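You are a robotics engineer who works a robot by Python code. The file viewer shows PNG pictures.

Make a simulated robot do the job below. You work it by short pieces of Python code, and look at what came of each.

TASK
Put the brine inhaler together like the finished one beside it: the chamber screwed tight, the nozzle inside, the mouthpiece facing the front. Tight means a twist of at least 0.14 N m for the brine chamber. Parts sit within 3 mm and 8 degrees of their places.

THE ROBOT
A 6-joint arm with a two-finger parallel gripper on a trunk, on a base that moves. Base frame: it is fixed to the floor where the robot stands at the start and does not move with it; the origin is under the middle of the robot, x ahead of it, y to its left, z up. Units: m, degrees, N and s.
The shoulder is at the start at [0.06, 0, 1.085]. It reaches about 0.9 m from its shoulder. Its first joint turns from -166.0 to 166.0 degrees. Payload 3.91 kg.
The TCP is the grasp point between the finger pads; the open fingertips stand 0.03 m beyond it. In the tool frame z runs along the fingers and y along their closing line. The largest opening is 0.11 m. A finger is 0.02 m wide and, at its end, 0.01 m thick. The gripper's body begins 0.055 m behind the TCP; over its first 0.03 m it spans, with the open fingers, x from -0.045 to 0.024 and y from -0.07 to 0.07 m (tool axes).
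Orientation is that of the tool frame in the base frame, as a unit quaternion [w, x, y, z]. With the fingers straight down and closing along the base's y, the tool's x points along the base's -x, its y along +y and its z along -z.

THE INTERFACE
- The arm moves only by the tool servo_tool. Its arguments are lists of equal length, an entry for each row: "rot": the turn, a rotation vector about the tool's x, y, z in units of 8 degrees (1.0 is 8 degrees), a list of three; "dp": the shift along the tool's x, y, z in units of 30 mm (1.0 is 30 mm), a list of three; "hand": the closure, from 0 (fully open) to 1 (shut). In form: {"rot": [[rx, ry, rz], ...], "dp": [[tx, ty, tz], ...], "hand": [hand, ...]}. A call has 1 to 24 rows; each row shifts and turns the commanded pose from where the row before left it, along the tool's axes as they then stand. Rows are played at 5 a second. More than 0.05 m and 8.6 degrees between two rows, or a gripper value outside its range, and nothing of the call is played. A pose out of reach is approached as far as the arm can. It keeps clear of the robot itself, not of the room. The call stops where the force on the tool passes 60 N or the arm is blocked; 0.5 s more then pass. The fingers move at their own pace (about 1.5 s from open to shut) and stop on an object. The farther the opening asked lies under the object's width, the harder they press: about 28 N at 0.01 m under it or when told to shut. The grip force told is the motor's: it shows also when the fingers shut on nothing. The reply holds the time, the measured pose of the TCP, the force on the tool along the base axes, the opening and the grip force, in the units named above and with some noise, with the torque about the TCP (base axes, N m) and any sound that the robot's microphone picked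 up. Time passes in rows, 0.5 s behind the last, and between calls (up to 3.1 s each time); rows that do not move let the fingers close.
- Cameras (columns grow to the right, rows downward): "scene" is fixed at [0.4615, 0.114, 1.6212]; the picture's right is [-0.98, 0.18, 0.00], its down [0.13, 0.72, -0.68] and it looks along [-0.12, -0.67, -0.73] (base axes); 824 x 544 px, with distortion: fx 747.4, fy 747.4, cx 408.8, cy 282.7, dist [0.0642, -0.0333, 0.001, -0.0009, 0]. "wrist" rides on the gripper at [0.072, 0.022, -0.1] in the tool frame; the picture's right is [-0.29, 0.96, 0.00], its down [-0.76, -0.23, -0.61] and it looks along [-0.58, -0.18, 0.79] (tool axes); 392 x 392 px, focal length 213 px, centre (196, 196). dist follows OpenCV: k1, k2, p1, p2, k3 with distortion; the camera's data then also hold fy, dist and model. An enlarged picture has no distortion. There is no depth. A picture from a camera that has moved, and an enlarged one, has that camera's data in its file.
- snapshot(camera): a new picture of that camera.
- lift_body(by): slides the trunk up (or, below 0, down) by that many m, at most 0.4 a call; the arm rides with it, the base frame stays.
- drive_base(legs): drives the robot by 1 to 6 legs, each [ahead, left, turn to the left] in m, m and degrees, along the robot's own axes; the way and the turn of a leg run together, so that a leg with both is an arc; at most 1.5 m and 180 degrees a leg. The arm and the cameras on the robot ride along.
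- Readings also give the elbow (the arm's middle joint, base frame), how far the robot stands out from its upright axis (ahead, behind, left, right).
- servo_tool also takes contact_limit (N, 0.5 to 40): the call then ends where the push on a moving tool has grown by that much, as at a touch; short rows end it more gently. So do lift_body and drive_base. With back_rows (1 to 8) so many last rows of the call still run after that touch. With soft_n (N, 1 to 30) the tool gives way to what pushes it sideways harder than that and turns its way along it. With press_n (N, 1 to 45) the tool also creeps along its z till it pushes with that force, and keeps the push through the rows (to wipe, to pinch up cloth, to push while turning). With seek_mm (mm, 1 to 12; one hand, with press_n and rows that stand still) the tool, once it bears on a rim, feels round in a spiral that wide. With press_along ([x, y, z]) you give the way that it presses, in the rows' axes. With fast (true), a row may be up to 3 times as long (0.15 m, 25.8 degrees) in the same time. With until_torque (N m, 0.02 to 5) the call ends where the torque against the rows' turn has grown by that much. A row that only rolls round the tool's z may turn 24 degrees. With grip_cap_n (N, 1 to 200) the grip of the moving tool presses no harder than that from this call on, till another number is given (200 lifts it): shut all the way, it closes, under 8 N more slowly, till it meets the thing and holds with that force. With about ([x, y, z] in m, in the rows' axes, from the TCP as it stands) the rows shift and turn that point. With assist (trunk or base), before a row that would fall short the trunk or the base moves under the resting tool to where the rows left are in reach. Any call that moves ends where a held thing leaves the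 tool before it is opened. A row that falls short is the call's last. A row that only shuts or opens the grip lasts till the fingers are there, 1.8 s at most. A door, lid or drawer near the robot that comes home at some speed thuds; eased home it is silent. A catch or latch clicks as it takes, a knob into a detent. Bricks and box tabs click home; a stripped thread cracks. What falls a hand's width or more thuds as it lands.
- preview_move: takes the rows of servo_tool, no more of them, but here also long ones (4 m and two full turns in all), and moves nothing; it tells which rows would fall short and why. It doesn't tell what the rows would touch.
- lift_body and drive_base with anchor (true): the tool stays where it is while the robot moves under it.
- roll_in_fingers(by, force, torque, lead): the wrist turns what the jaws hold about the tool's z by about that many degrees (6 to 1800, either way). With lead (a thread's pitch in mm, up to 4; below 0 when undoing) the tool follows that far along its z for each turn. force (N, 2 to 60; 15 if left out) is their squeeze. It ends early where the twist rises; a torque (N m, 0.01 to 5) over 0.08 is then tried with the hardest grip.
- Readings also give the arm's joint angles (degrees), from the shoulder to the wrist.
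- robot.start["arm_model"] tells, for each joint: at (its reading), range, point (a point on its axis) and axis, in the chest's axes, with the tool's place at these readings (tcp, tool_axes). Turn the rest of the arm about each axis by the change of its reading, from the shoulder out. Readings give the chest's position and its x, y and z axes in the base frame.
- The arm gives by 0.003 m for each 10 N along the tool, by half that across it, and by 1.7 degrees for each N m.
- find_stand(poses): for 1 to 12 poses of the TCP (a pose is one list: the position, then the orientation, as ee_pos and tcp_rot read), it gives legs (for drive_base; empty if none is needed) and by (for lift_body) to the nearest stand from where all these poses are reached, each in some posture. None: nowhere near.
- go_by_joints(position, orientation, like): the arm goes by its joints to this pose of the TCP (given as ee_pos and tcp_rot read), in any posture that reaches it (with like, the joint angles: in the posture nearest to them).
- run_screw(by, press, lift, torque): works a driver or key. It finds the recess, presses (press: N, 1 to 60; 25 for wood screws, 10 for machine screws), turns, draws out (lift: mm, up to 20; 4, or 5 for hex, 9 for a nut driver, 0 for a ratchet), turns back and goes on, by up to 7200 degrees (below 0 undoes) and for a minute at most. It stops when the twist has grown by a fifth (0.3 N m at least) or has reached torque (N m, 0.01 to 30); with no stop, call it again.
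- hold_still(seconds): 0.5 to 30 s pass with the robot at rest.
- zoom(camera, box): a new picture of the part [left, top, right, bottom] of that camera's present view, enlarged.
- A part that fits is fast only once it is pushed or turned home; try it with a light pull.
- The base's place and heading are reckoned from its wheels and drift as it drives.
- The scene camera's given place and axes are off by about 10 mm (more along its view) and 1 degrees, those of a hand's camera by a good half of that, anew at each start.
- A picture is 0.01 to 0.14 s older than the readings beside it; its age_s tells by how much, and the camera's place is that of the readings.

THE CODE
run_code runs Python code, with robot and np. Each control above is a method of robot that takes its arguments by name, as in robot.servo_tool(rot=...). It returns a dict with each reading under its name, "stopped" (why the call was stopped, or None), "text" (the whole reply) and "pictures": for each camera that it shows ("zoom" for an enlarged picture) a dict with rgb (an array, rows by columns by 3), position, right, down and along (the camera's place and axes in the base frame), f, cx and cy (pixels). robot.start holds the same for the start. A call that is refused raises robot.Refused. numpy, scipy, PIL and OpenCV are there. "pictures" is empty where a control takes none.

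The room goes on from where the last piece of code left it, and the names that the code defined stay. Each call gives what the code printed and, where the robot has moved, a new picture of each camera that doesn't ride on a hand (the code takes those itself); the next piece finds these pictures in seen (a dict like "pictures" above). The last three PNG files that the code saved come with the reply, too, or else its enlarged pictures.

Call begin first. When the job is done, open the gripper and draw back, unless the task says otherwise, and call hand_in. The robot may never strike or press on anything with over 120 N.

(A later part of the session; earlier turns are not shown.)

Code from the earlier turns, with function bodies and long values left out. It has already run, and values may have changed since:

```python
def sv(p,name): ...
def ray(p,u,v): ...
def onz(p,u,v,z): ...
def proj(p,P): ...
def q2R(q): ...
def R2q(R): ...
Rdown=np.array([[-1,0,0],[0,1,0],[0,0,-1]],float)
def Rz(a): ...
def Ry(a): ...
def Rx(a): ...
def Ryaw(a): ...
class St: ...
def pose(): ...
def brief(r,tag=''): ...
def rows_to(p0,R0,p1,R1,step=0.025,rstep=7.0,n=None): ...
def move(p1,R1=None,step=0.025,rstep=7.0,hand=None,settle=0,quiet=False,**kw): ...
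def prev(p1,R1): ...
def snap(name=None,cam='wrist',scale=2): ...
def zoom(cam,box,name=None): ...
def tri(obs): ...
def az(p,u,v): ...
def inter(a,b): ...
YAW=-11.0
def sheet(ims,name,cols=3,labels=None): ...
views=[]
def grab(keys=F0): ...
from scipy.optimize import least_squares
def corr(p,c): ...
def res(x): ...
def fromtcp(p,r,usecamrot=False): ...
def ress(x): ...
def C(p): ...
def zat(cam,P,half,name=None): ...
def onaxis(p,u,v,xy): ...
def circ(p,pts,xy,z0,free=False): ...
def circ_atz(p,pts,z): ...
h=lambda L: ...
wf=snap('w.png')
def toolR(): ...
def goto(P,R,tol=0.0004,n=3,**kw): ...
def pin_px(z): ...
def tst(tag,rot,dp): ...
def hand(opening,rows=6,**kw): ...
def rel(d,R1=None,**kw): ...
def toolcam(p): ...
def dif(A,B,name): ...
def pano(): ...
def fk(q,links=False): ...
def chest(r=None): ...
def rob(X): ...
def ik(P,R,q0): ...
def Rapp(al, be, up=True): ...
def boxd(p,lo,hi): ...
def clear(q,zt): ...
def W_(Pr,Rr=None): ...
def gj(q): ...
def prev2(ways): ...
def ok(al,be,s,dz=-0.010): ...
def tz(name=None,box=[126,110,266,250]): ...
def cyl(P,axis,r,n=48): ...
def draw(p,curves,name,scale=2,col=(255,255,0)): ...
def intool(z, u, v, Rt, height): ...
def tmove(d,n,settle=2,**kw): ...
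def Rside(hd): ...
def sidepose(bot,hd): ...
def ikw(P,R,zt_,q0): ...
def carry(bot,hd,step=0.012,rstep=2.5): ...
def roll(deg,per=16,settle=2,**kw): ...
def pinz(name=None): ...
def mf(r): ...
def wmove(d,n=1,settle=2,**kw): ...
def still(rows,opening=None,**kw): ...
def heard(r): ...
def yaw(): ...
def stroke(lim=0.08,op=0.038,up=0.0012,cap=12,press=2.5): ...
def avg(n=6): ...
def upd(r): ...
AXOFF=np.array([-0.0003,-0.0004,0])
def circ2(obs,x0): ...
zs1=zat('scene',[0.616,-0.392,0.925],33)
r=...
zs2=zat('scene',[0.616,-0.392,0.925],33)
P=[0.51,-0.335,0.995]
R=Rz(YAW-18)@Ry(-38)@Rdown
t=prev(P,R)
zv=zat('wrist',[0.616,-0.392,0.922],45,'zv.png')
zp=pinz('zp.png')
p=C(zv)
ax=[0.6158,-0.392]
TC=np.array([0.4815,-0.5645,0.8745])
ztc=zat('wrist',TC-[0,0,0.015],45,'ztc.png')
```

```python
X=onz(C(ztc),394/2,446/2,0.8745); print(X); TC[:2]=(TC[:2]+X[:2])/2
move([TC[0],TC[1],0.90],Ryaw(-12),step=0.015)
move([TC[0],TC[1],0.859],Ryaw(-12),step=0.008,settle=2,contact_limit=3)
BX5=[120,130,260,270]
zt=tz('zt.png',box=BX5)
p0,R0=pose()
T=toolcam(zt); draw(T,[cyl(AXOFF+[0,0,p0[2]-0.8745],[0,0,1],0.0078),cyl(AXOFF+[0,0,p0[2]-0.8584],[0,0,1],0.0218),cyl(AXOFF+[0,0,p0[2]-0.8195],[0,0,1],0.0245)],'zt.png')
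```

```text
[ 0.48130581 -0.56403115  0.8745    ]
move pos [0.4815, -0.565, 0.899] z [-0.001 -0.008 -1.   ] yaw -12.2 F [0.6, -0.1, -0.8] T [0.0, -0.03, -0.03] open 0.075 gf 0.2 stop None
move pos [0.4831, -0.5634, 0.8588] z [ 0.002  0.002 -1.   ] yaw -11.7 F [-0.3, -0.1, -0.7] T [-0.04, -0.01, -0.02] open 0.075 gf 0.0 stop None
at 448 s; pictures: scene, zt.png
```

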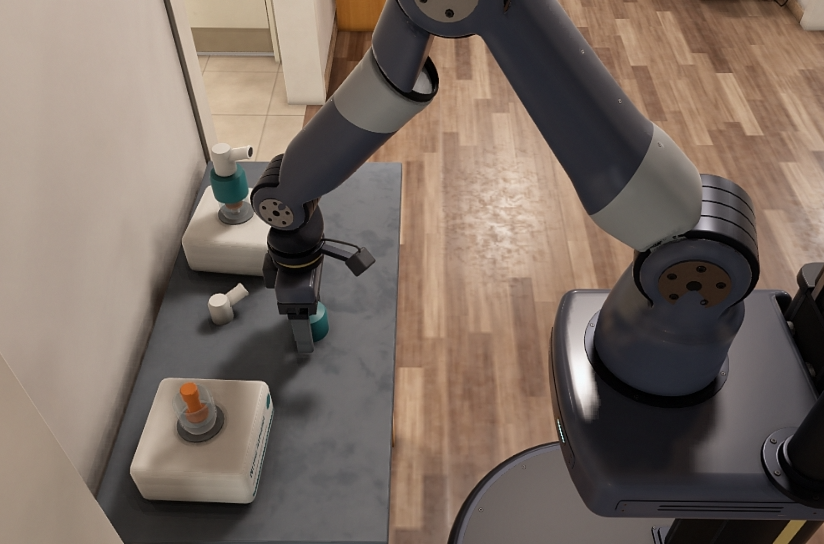

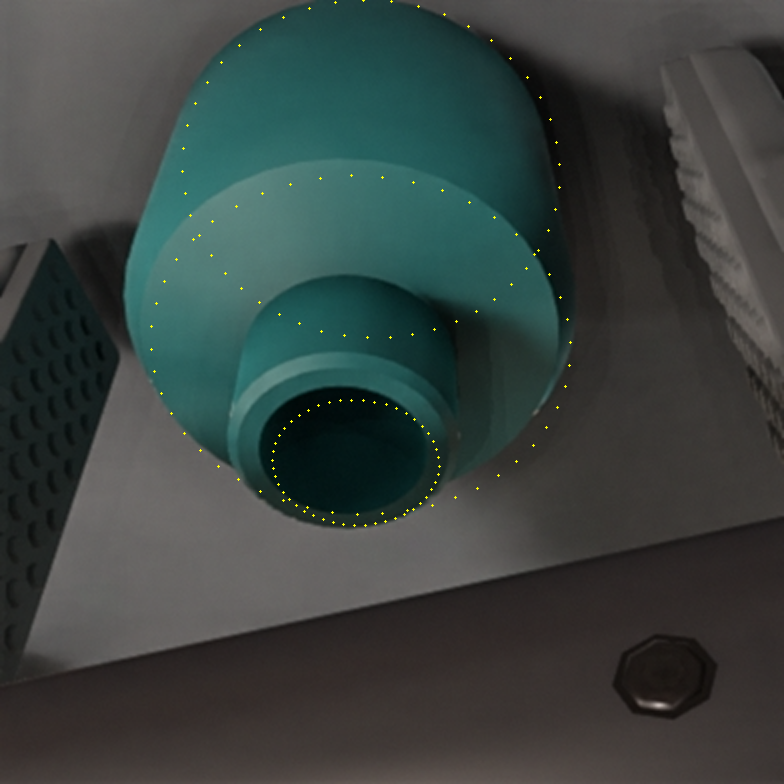

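```python
t_=intool(zt,343/2,450/2,R0,0.8745-p0[2]); print(t_)
tmove([t_[0]-AXOFF[0],t_[1]-AXOFF[1],0.0],1)
hand(0.054,rows=4,grip_cap_n=6)
r=hand(0.0465,rows=6); a1=tz(box=BX5); zg=pose()[0][2]
r=wmove([0,0,0.004],2,settle=3); a2=tz(box=BX5)
r=upd(robot.hold_still(seconds=1.5)); brief(r); a3=tz(box=BX5)
sheet([z['rgb'] for z in (a1,a2,a3)],'sh.png',3)
```

```text
[ 0.00177759 -0.00092435 -0.01570526]
t pos [0.4807, -0.5638, 0.8586] z [ 0.002  0.002 -1.   ] yaw -11.7 F [0.3, 0.3, -0.2] T [0.0, 0.01, 0.02] open 0.075 gf 0.1 stop None
hand pos [0.4794, -0.5645, 0.8582] z [ 0.001  0.01  -1.   ] yaw -11.6 F [-0.5, 0.6, 0.6] T [0.02, -0.01, 0.0] open 0.0539 gf 0.0 stop None
hand pos [0.4815, -0.5637, 0.8587] z [ 0.003  0.008 -1.   ] yaw -11.6 F [0.9, -0.4, 2.0] T [-0.03, 0.04, 0.0] open 0.0487 gf 5.1 stop None
t pos [0.4807, -0.5634, 0.8628] z [ 0.005  0.008 -1.   ] yaw -11.7 F [1.1, -0.1, -0.2] T [0.01, -0.01, -0.05] open 0.0487 gf 4.7 stop None
 pos [0.4807, -0.5634, 0.8628] z [ 0.003  0.008 -1.   ] yaw -11.7 F [-0.6, -0.1, -0.3] T [0.03, -0.02, 0.0] open 0.0487 gf 4.6 stop None
at 455 s; pictures: scene, sh.png
```

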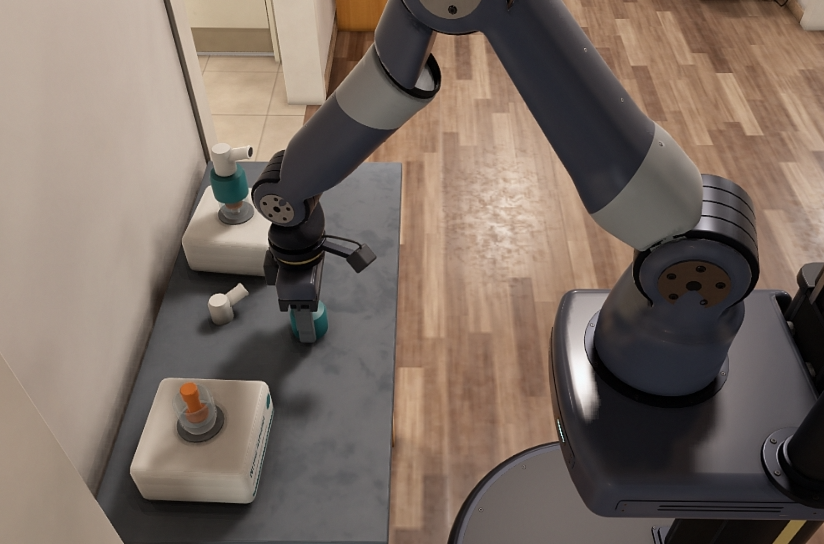

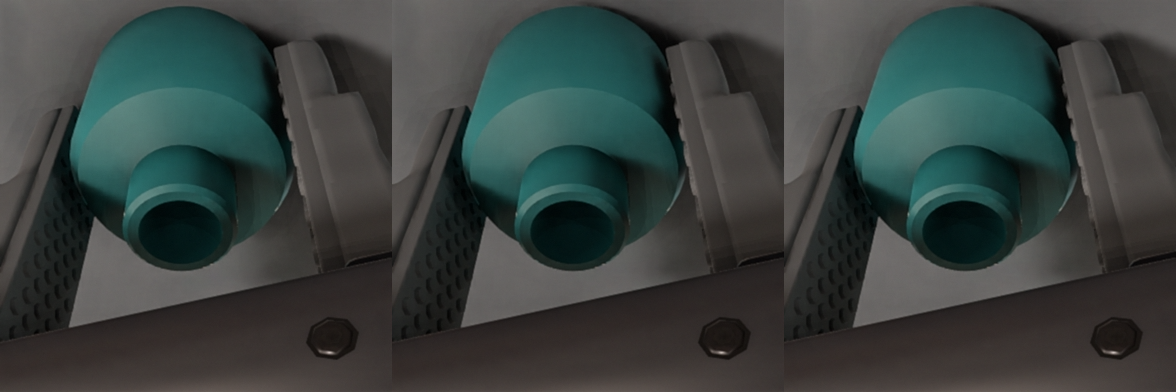

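```python
r=move([0.485,-0.555,0.93],Ryaw(-12),step=0.01)
if not r['stopped']: r=move([0.53,-0.49,1.008],Ryaw(-12),step=0.01)
if not r['stopped']: r=move([0.6155,-0.392,1.007],Ryaw(-12),step=0.01,settle=2)
BX6=[130,85,250,205]
zt=tz('zt.png',box=BX6); a1=tz(box=BX5); sheet([a1['rgb']],'sh.png',1)
zs=zat('scene',[0.616,-0.392,0.955],40,'zs.png')
```

```text
move pos [0.4838, -0.5558, 0.9294] z [ 0.002 -0.004 -1.   ] yaw -12.2 F [-0.2, -0.2, -0.1] T [0.02, -0.03, -0.01] open 0.0487 gf 4.5 stop None
move pos [0.5323, -0.4888, 1.0101] z [ 0.002  0.004 -1.   ] yaw -11.7 F [0.4, 0.2, 0.5] T [0.02, 0.01, -0.03] open 0.0487 gf 5.0 stop None
move pos [0.6141, -0.3937, 1.0053] z [-0.006  0.003 -1.   ] yaw -12.1 F [-0.7, -0.1, 0.1] T [-0.01, 0.01, 0.02] open 0.0487 gf 5.2 stop None
at 463 s; pictures: scene, zt.png, sh.png, zs.png
```

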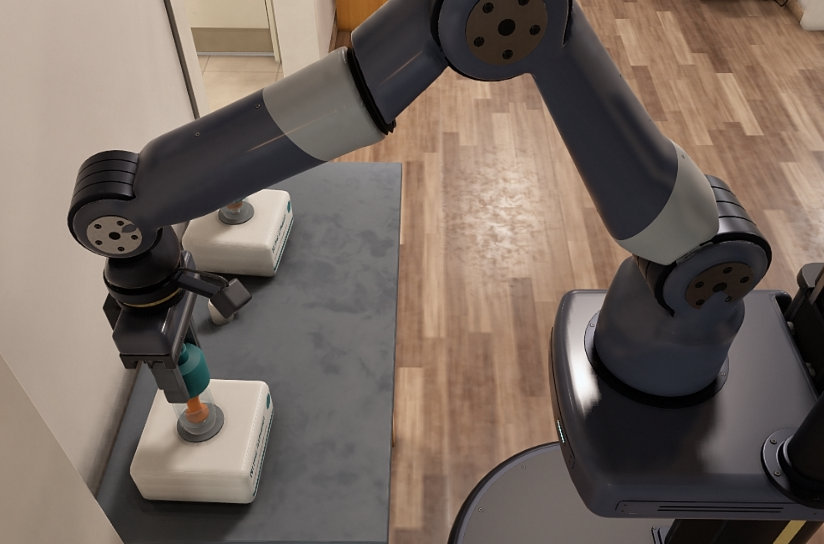

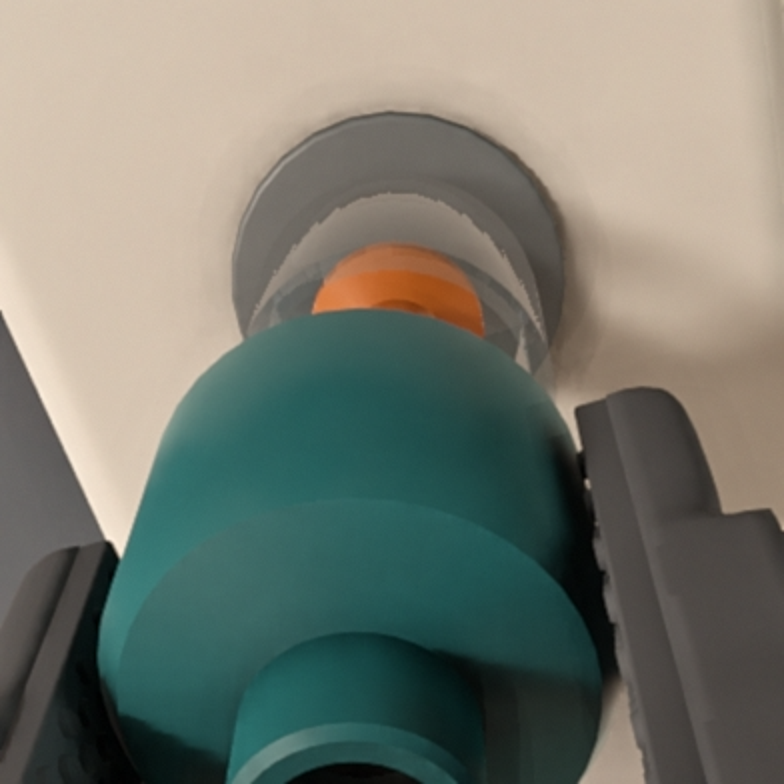

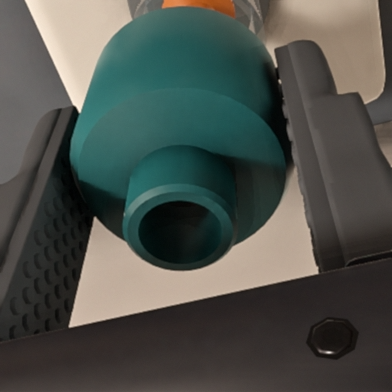

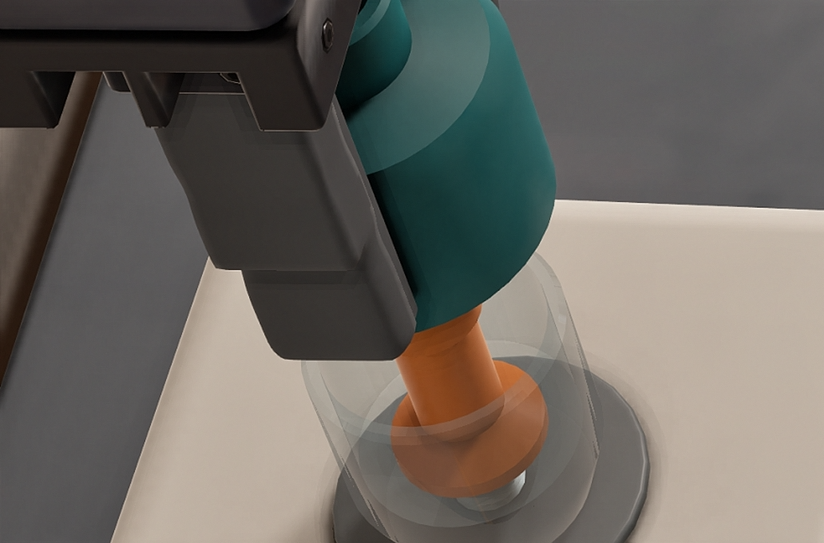

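```python
def circ_r(p,pts,z,r):
    Q=np.array([onz(p,u,v,z)[:2] for u,v in pts])
    s=least_squares(lambda x:np.linalg.norm(Q-x,axis=1)-r,[0.616,-0.392],x_scale=0.001); return np.round(s.x,4),round(float(np.abs(s.fun).max()),4)
p0,R0=pose(); zb_=p0[2]-0.039
cw=h([(178,405),(220,358),(290,322),(370,308),(450,322),(520,362),(562,420)])
dw=h([(235,270),(280,170),(390,114),(480,140),(550,215),(563,280)])
cs=[(418,331),(470,310),(520,268),(548,225),(555,195)]
print('cap',circ_r(C(zt),cw,zb_,0.0245),circ_r(C(zs),cs,zb_,0.0245),circ2([(C(zt),cw),(C(zs),cs)],[0.616,-0.392,zb_,0.0245]))
print('disc',circ_atz(C(zt),dw,0.8922))
print('nozzle foot',circ_r(C(zt),h([(314,310),(345,262),(397,243),(450,258),(482,310)]),0.9095,0.0125))
```

```text
cap (array([ 0.6144, -0.3944]), 0.0002) (array([ 0.6158, -0.3954]), 0.0001) (array([ 0.6147, -0.3942,  0.9692,  0.0251]), np.float64(0.001))
disc (array([ 0.6155, -0.3919]), np.float64(0.0254), np.float64(0.0004))
nozzle foot (array([ 0.6152, -0.3917]), 0.0002)
at 463 s; pictures: none, as the robot has not moved
```

```python
wmove([0.0007,0.0027,-0.004],1,settle=0)
r=wmove([0,0,-0.021],7,settle=2,contact_limit=2.5)
BX6=[130,85,250,205]
zt=tz(box=BX6); zs=zat('scene',[0.616,-0.392,0.935],36)
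p0,R0=pose(); zb_=p0[2]-0.039
draw(C(zt),[cyl([0.6154,-0.3918,zb_],[0,0,1],0.0245),cyl([0.6154,-0.3918,0.8922],[0,0,1],0.0254)],'zt.png',col=(255,255,0))
draw(C(zs),[cyl([0.6162,-0.3922,zb_],[0,0,1],0.0245),cyl([0.6162,-0.3922,0.9365],[0,0,1],0.021)],'zs.png',scale=1,col=(255,255,0));
```

```text
t pos [0.614, -0.391, 1.0028] z [-0.006  0.003 -1.   ] yaw -12.1 F [0.4, -0.1, 0.2] T [-0.01, -0.01, -0.02] open 0.0487 gf 4.0 stop None
t pos [0.6139, -0.3908, 0.9805] z [-0.006  0.003 -1.   ] yaw -12.1 F [-0.5, 0.9, 0.0] T [-0.02, 0.02, -0.02] open 0.0487 gf 4.6 stop None
at 466 s; pictures: scene, zt.png, zs.png
```

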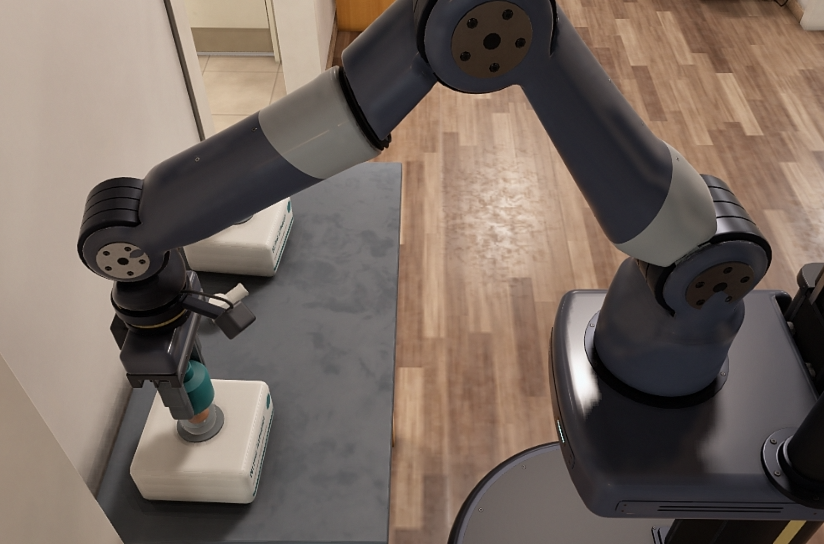

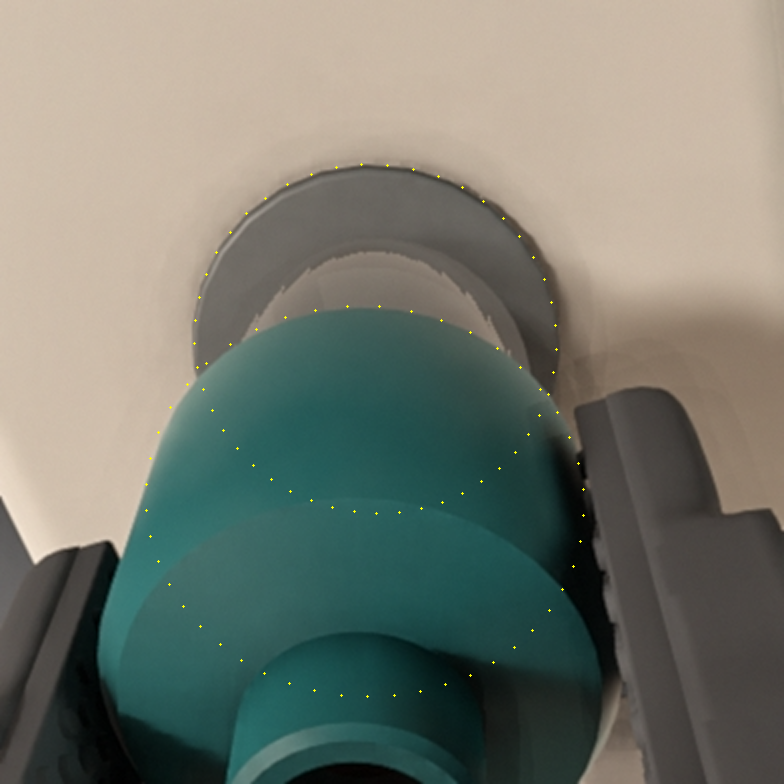

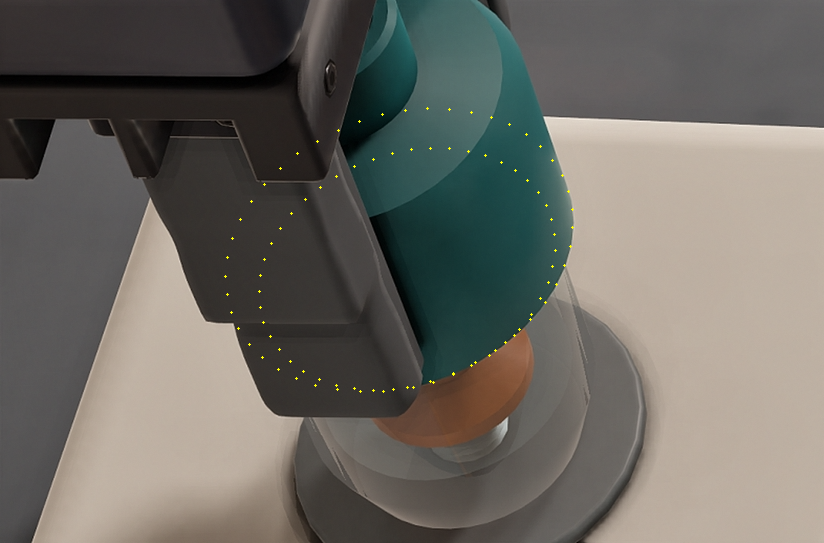

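```python
r=wmove([0,0,-0.015],15,settle=2,contact_limit=3); print(mf(r))
print(avg(3),'cap bottom',pose()[0][2]-0.039)
zt=tz('zt.png',box=BX6); zs=zat('scene',[0.616,-0.392,0.935],36)
draw(C(zs),[cyl([0.6162,-0.3922,0.9298],[0,0,1],0.0245)],'zs.png',scale=1,col=(255,255,0));
```

```text
!! ['heard: snap']
t pos [0.6141, -0.3897, 0.968] z [-0.004  0.    -1.   ] yaw -12.1 F [0.0, -0.8, 0.2] T [-0.05, -0.02, 0.0] open 0.0487 gf 4.5 stop stopped in row 15: the force on the tool changed by as much as was asked; the commanded pose now lies on the row's line, as far along as the tool got
None
(array([ 0.13, -2.43, -0.1 ]), array([-0.013, -0.02 ,  0.   ])) cap bottom 0.9289999999999999
at 471 s; pictures: scene, zt.png, zs.png
```

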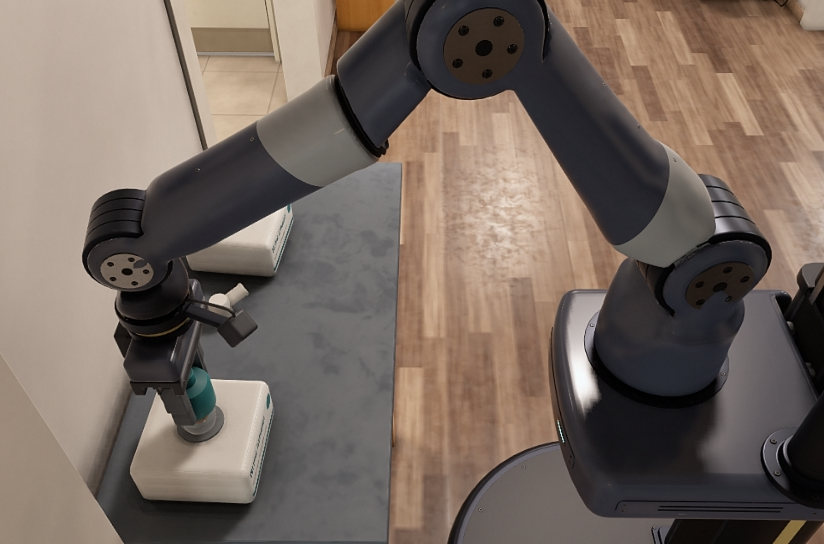

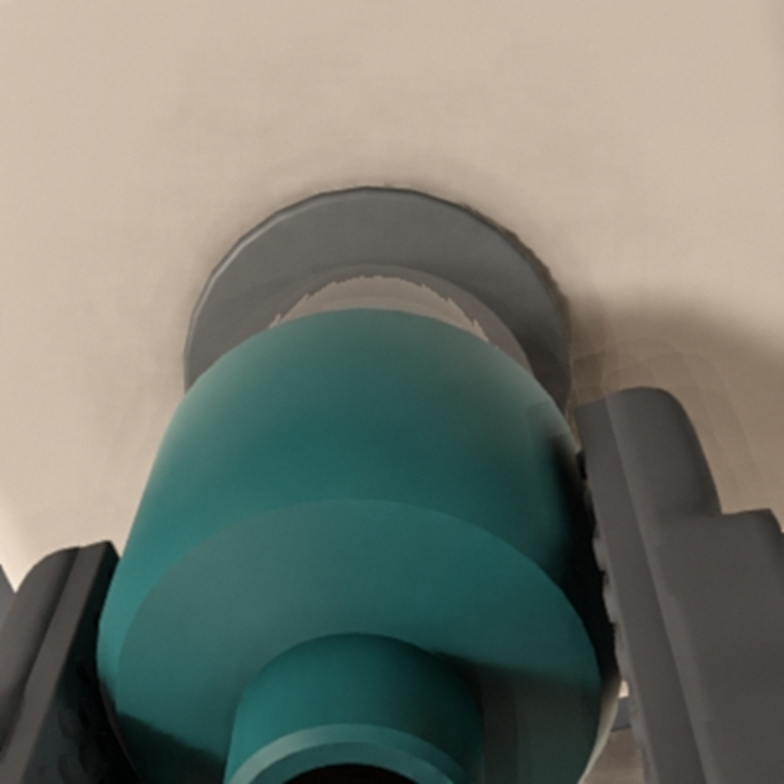

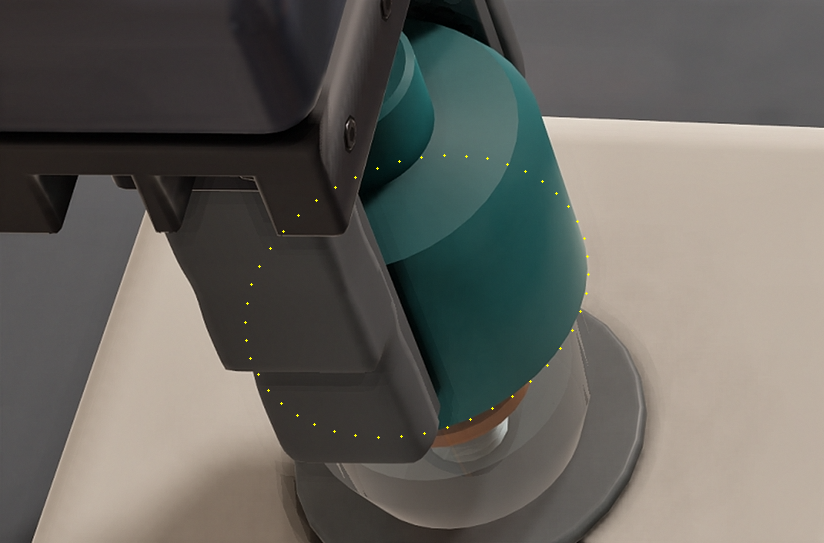

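```python
r=still(6,0.0445,grip_cap_n=10); brief(r)
r=wmove([0,-0.0003,-0.0008],1,settle=4); print(mf(r))
for i in range(4):
    if mf(r)[2]>6: break
    r=wmove([0,0,-0.0008],1,settle=4); print(mf(r))
z1_=zat('scene',[0.616,-0.392,0.935],36)
for i in range(8):
    r=wmove([0,0,0.0007],1,settle=4); print(mf(r))
    if mf(r)[2]<-1.5: break
z2_=zat('scene',[0.616,-0.392,0.935],36)
sheet([z1_['rgb'],z2_['rgb']],'sh.png',2)
```

```text
pos [0.6141, -0.3897, 0.968] z [-0.006  0.001 -1.   ] yaw -12.1 F [0.0, -2.5, -1.6] T [0.01, -0.05, 0.0] open 0.0484 gf 8.6 stop None
t pos [0.6141, -0.3898, 0.968] z [-0.004  0.    -1.   ] yaw -12.1 F [-0.6, 0.6, 1.9] T [0.04, -0.07, 0.02] open 0.0484 gf 8.5 stop None
[0.08 0.12 1.99]
t pos [0.6141, -0.3898, 0.968] z [-0.004  0.    -1.   ] yaw -12.1 F [0.9, 0.8, 4.5] T [0.09, -0.02, -0.01] open 0.0484 gf 8.8 stop None
[0.73 1.05 2.88]
t pos [0.6141, -0.3898, 0.968] z [-0.004  0.    -1.   ] yaw -12.1 F [1.0, 1.1, 4.4] T [0.1, -0.05, -0.02] open 0.0484 gf 8.0 stop None
[0.33 1.24 4.45]
t pos [0.6141, -0.3897, 0.968] z [-0.004  0.    -1.   ] yaw -12.1 F [0.1, -1.2, 6.8] T [-0.01, -0.01, -0.03] open 0.0484 gf 8.0 stop None
[-0.12 -0.64  6.58]
t pos [0.6141, -0.3897, 0.968] z [-0.004  0.    -1.   ] yaw -12.1 F [-0.7, 0.0, 6.0] T [0.01, 0.02, 0.01] open 0.0484 gf 8.6 stop None
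[-0.16 -0.88  6.31]
t pos [0.6141, -0.3898, 0.968] z [-0.004  0.    -1.   ] yaw -12.1 F [0.1, 0.9, 5.0] T [0.05, -0.03, -0.02] open 0.0484 gf 8.5 stop None
[0.39 0.48 4.45]
t pos [0.6141, -0.3898, 0.968] z [-0.004  0.    -1.   ] yaw -12.1 F [0.2, 1.1, 2.4] T [0.06, -0.04, 0.01] open 0.0484 gf 7.6 stop None
[0.63 1.31 2.06]
t pos [0.6141, -0.3898, 0.968] z [-0.004  0.    -1.   ] yaw -12.1 F [0.7, 2.0, 2.0] T [0.06, -0.04, -0.03] open 0.0484 gf 8.2 stop None
[0.56 1.33 2.38]
t pos [0.6141, -0.3898, 0.968] z [-0.006  0.003 -1.   ] yaw -12.1 F [0.3, 1.1, -0.5] T [0.06, -0.06, -0.02] open 0.0484 gf 8.6 stop None
[ 0.51  1.5  -0.05]
t pos [0.6141, -0.3897, 0.968] z [-0.006  0.001 -1.   ] yaw -12.1 F [-0.4, -1.4, -2.7] T [0.01, -0.02, 0.01] open 0.0484 gf 7.9 stop None
[-0.03 -1.   -3.27]
at 483 s; pictures: scene, sh.png
```

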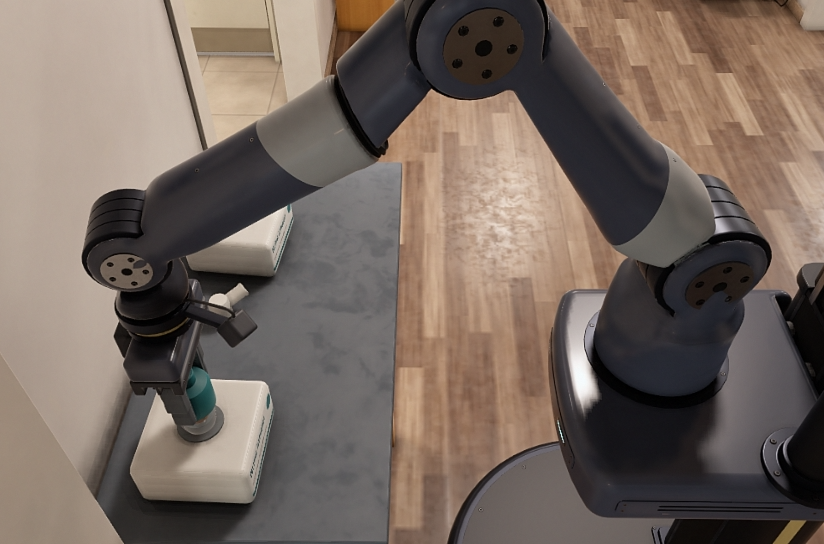

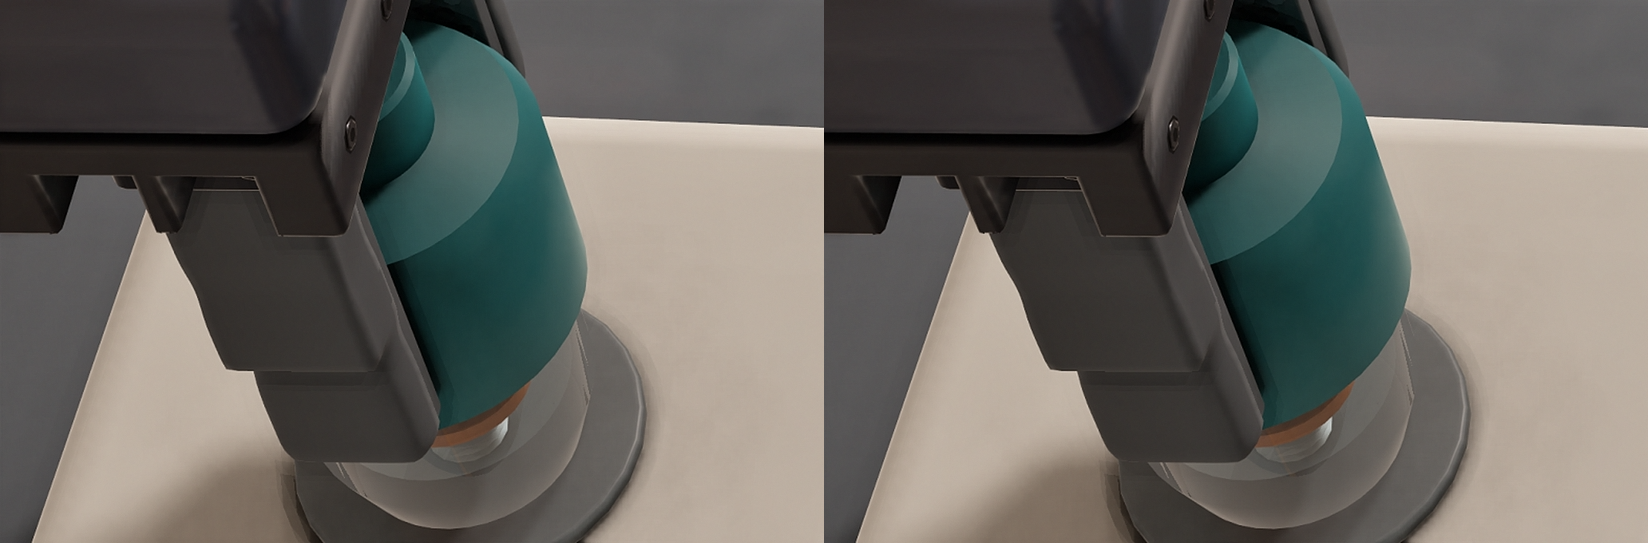

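```python
wmove([0,0,-0.0009],1,settle=2)
hand(0.072,rows=4)
wmove([0,0,0.075],5,settle=0)
zneck=zat('wrist',[0.6155,-0.392,0.984],33,'zneck.png')
zneck_s=zat('scene',[0.616,-0.392,0.965],40)
MP=np.array([0.5997,-0.6106,0.856])
move([0.59,-0.52,1.03],Ryaw(5),hand=1-0.05/0.11)
move([0.595,-0.60,0.97],Ryaw(26),step=0.015,contact_limit=4)
move([MP[0],MP[1],0.92],Ryaw(26),step=0.012,settle=2,contact_limit=4)
zm=zat('wrist',MP+[-0.015,-0.007,-0.005],45,'zm.png'); w=snap('w.png')
```

```text
t pos [0.6141, -0.3898, 0.968] z [-0.006  0.003 -1.   ] yaw -12.1 F [0.1, 0.0, -0.6] T [0.02, -0.02, -0.01] open 0.0484 gf 8.3 stop None
hand pos [0.6142, -0.3893, 0.9681] z [-0.006 -0.001 -1.   ] yaw -12.1 F [0.1, -0.1, -0.6] T [0.0, 0.01, -0.01] open 0.0726 gf 0.0 stop None
t pos [0.6147, -0.3914, 1.0438] z [-0.006  0.001 -1.   ] yaw -12.1 F [0.0, -0.5, 0.6] T [-0.03, 0.02, -0.01] open 0.0726 gf 0.0 stop None
move pos [0.5884, -0.5205, 1.0291] z [-0.002 -0.    -1.   ] yaw 4.9 F [-0.2, 0.9, 0.1] T [0.0, 0.01, 0.01] open 0.0515 gf 0.1 stop None
move pos [0.5963, -0.5996, 0.971] z [ 0.002 -0.002 -1.   ] yaw 25.9 F [-0.2, 0.0, 0.5] T [-0.01, 0.0, -0.02] open 0.0516 gf 0.1 stop None
move pos [0.5992, -0.6095, 0.9203] z [-0.004 -0.001 -1.   ] yaw 25.9 F [-0.5, -0.7, 0.2] T [0.0, 0.0, 0.0] open 0.0515 gf 0.1 stop None
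at 496 s; pictures: scene, zneck.png, zm.png, w.png
```

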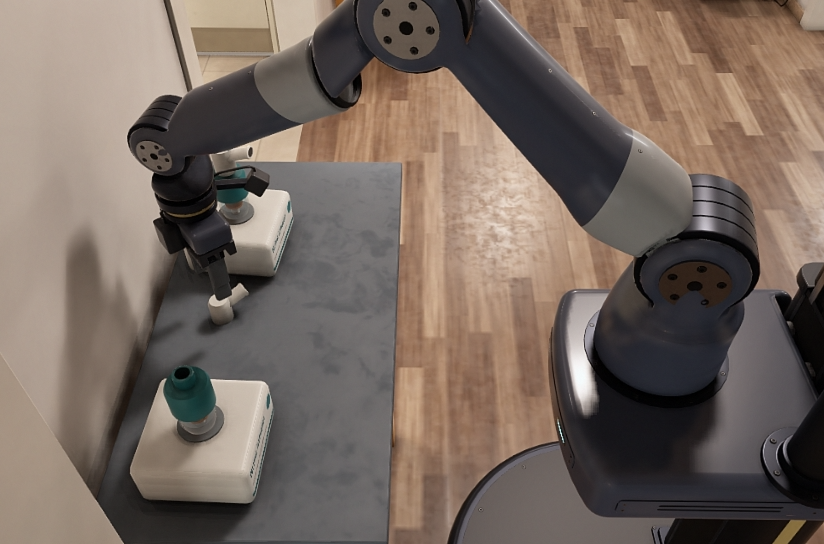

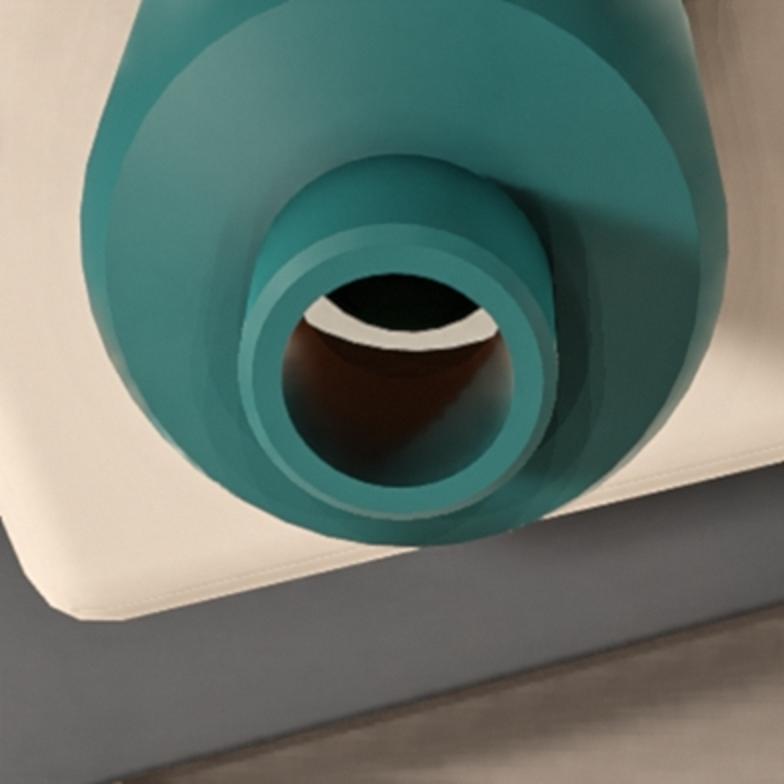

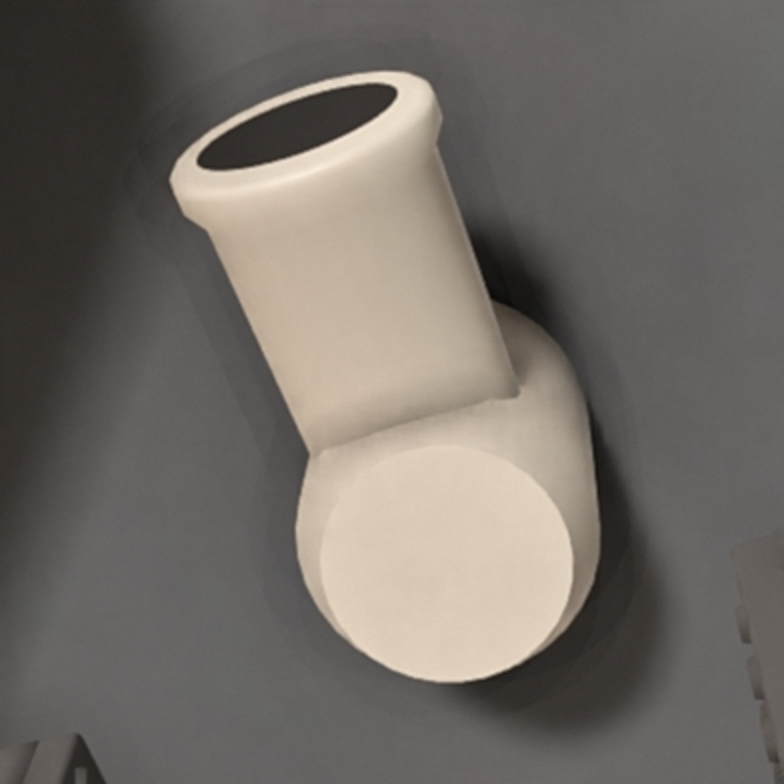

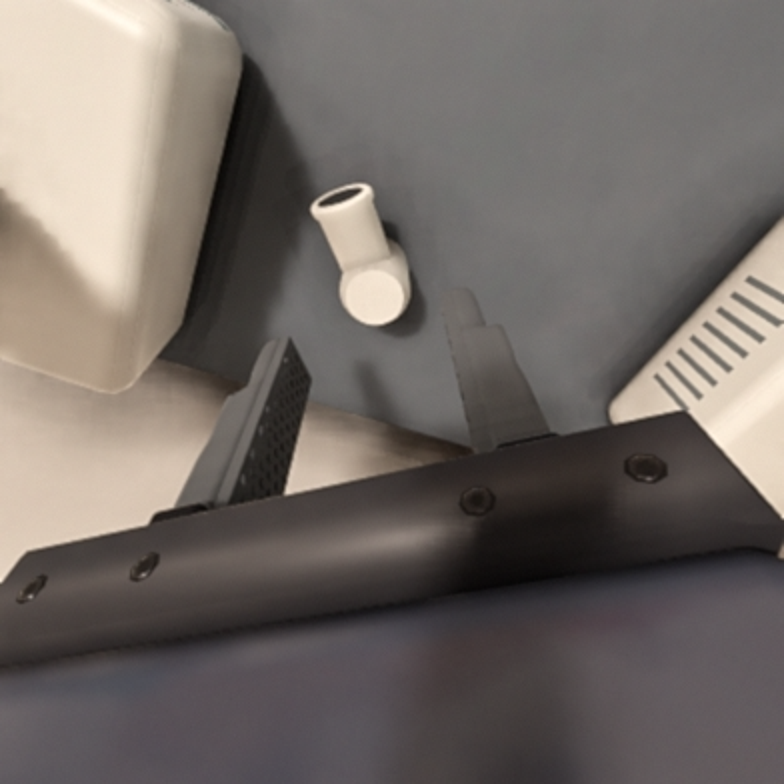

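```python
p=C(zm)
X=onz(p,446/2,564/2,0.856); print('top',X)
Xs,e=tri([(p,297/2,127/2),(C(wf),550/2,97/2),(C(views[0]['z']['mouth']),66,139)]); print('spout',Xs,e)
Xs1=onz(p,297/2,127/2,Xs[2]); d=Xs1-X; print('dir',np.degrees(np.arctan2(d[1],d[0])),np.linalg.norm(d[:2]))
A_,B_=onz(p,197/2,163/2,Xs[2]),onz(p,398/2,91/2,Xs[2]); d=B_-A_; print('from the slot',np.degrees(np.arctan2(d[1],d[0]))+90-360)
print('neck',onz(C(zneck),398/2,380/2,0.984))
MP[:2]=(MP[:2]+X[:2])/2
move([MP[0],MP[1],0.859],Ryaw(26),step=0.008,settle=2,contact_limit=3)
BX7=[120,110,260,250]
zt=tz(box=BX7); p0,R0=pose()
T=toolcam(zt); draw(T,[cyl(AXOFF+[0,0,p0[2]-0.856],[0,0,1],0.0119),cyl(AXOFF+[0,0,p0[2]-0.8195],[0,0,1],0.0148)],'zt.png',col=(0,160,0));
```

```text
top [ 0.5983598  -0.61089064  0.856     ]
spout [ 0.56442088 -0.62733107  0.85234505] [0.0018, 0.0007, 0.0017]
dir -153.76378014799207 0.039502242659857995
from the slot -153.00205323515948
neck [ 0.61468515 -0.3913411   0.984     ]
move pos [0.5988, -0.612, 0.8585] z [ 0.    -0.002 -1.   ] yaw 25.9 F [-0.1, 0.2, 0.5] T [0.03, -0.02, 0.0] open 0.0502 gf 0.1 stop None
at 499 s; pictures: scene, zt.png
```

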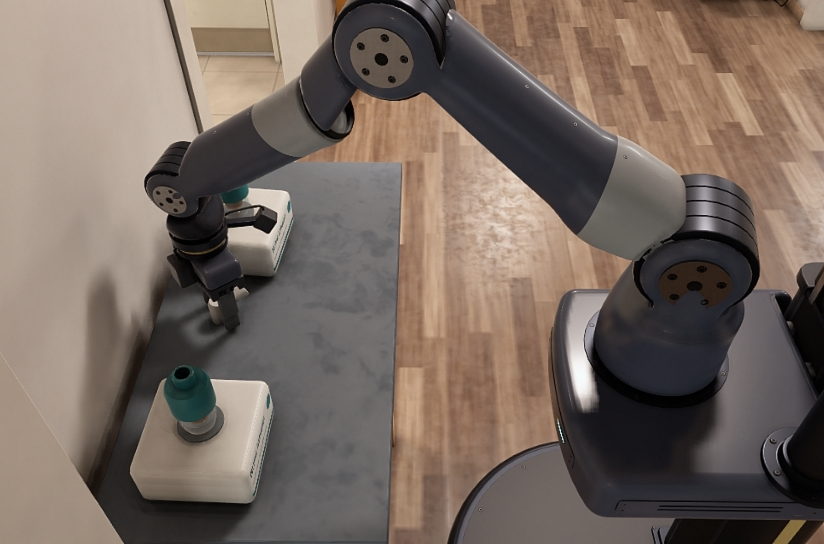

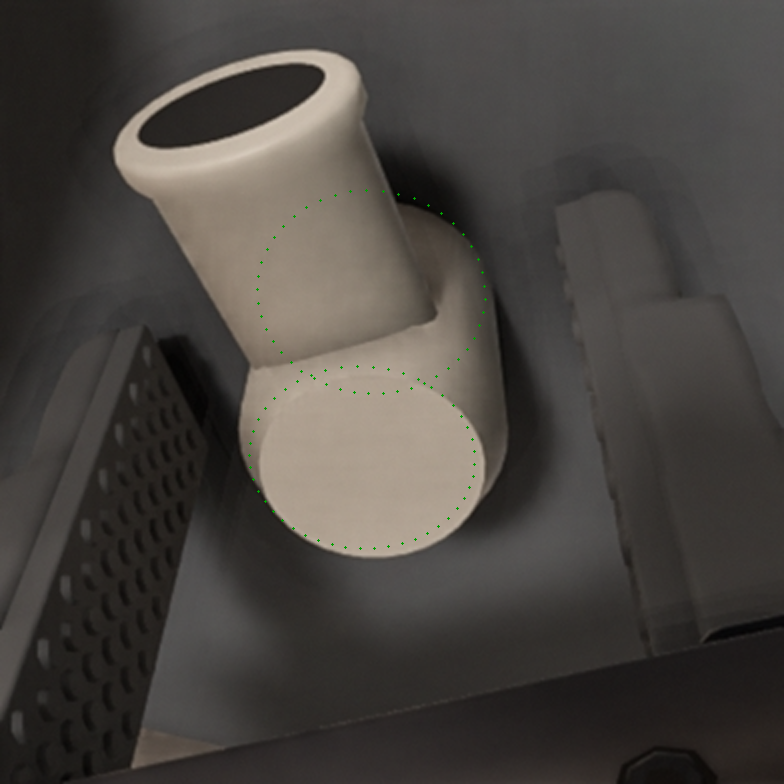

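```python
t_=intool(zt,372/2,466/2,R0,0.856-p0[2]); print(t_)
tmove([t_[0]-AXOFF[0],t_[1]-AXOFF[1],0.0],1)
hand(0.035,rows=4,grip_cap_n=6)
r=hand(0.0272,rows=6); a1=tz(box=BX7); zg=pose()[0][2]
r=wmove([0,0,0.004],2,settle=3); a2=tz(box=BX7)
r=upd(robot.hold_still(seconds=1.5)); brief(r); a3=tz(box=BX7)
sheet([z['rgb'] for z in (a1,a2,a3)],'sh.png',3)
```

```text
[-0.0010572   0.00046353  0.00249863]
t pos [0.5992, -0.6108, 0.8598] z [ 0.    -0.002 -1.   ] yaw 25.9 F [0.7, 0.5, -0.3] T [0.04, -0.03, 0.01] open 0.0502 gf 0.2 stop None
hand pos [0.5997, -0.6106, 0.8599] z [ 0.004 -0.001 -1.   ] yaw 26.2 F [0.1, 0.3, 0.3] T [0.0, -0.01, 0.01] open 0.0349 gf 0.1 stop None
hand pos [0.5997, -0.6105, 0.8602] z [-0.003 -0.003 -1.   ] yaw 26.3 F [0.1, -0.1, -0.2] T [-0.04, 0.03, -0.01] open 0.029 gf 7.4 stop None
t pos [0.5996, -0.6102, 0.8628] z [-0.003 -0.003 -1.   ] yaw 26.3 F [-0.4, -0.1, -0.1] T [0.02, 0.01, 0.01] open 0.029 gf 6.9 stop None
 pos [0.5996, -0.6102, 0.8628] z [-0.003 -0.003 -1.   ] yaw 26.3 F [0.7, -0.2, 0.4] T [-0.03, 0.0, 0.0] open 0.029 gf 7.3 stop None
at 506 s; pictures: scene, sh.png
```

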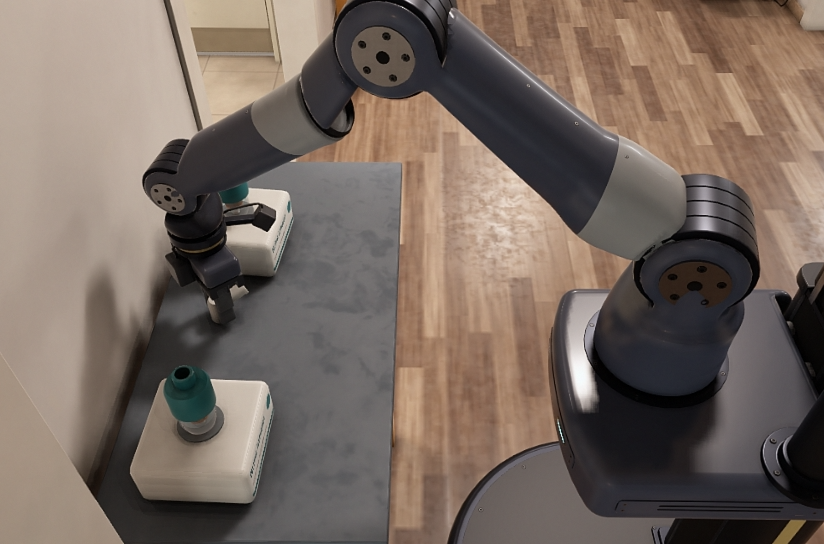

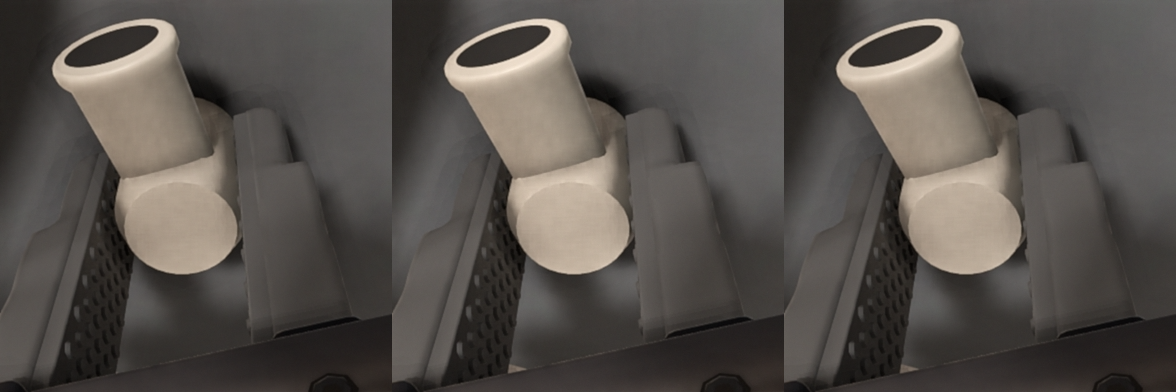

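```python
T=toolcam(a3)
def tplane(T,u,v,z):
    o,d=ray(T,u,v); return o+d*(z-o[2])/d[2]
ct=tplane(T,181,228.5,0.0035); sp=tplane(T,111.5,46.5,0.0072); d=sp-ct; off=np.degrees(np.arctan2(d[1],d[0])); print(ct,sp,off)
YM=166.3-180+off; print('yaw',YM)   # tool y is mirrored as seen from above
r=move([0.598,-0.605,0.93],Ryaw(26),step=0.01)
if not r['stopped']: r=move([0.595,-0.53,1.036],Ryaw(8),step=0.01,rstep=3)
if not r['stopped']: r=move([0.6155,-0.3918,1.036],Ryaw(YM),step=0.01,rstep=3,settle=2)
zt=tz('zt.png',box=BX6); a1=tz(box=BX7); sheet([a1['rgb']],'sh.png',1)
zs=zat('scene',[0.616,-0.392,0.99],36,'zs.png')
```

```text
[-0.00030274 -0.00043649  0.0035    ] [ 0.03915321 -0.0004639   0.0072    ] -0.039799006284096314
yaw -13.739799006284086
move pos [0.5972, -0.6042, 0.9295] z [ 0.007  0.006 -1.   ] yaw 25.9 F [0.6, -0.7, 0.1] T [0.01, 0.0, 0.02] open 0.029 gf 7.3 stop None
move pos [0.5956, -0.53, 1.0356] z [ 0.002 -0.006 -1.   ] yaw 7.9 F [-0.2, -0.3, -0.3] T [-0.01, -0.01, -0.01] open 0.029 gf 6.9 stop None
move pos [0.6148, -0.3924, 1.0361] z [-0.004  0.    -1.   ] yaw -13.8 F [-0.7, -0.3, -0.4] T [-0.03, 0.0, 0.01] open 0.029 gf 7.8 stop None
at 514 s; pictures: scene, zt.png, sh.png, zs.png
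```

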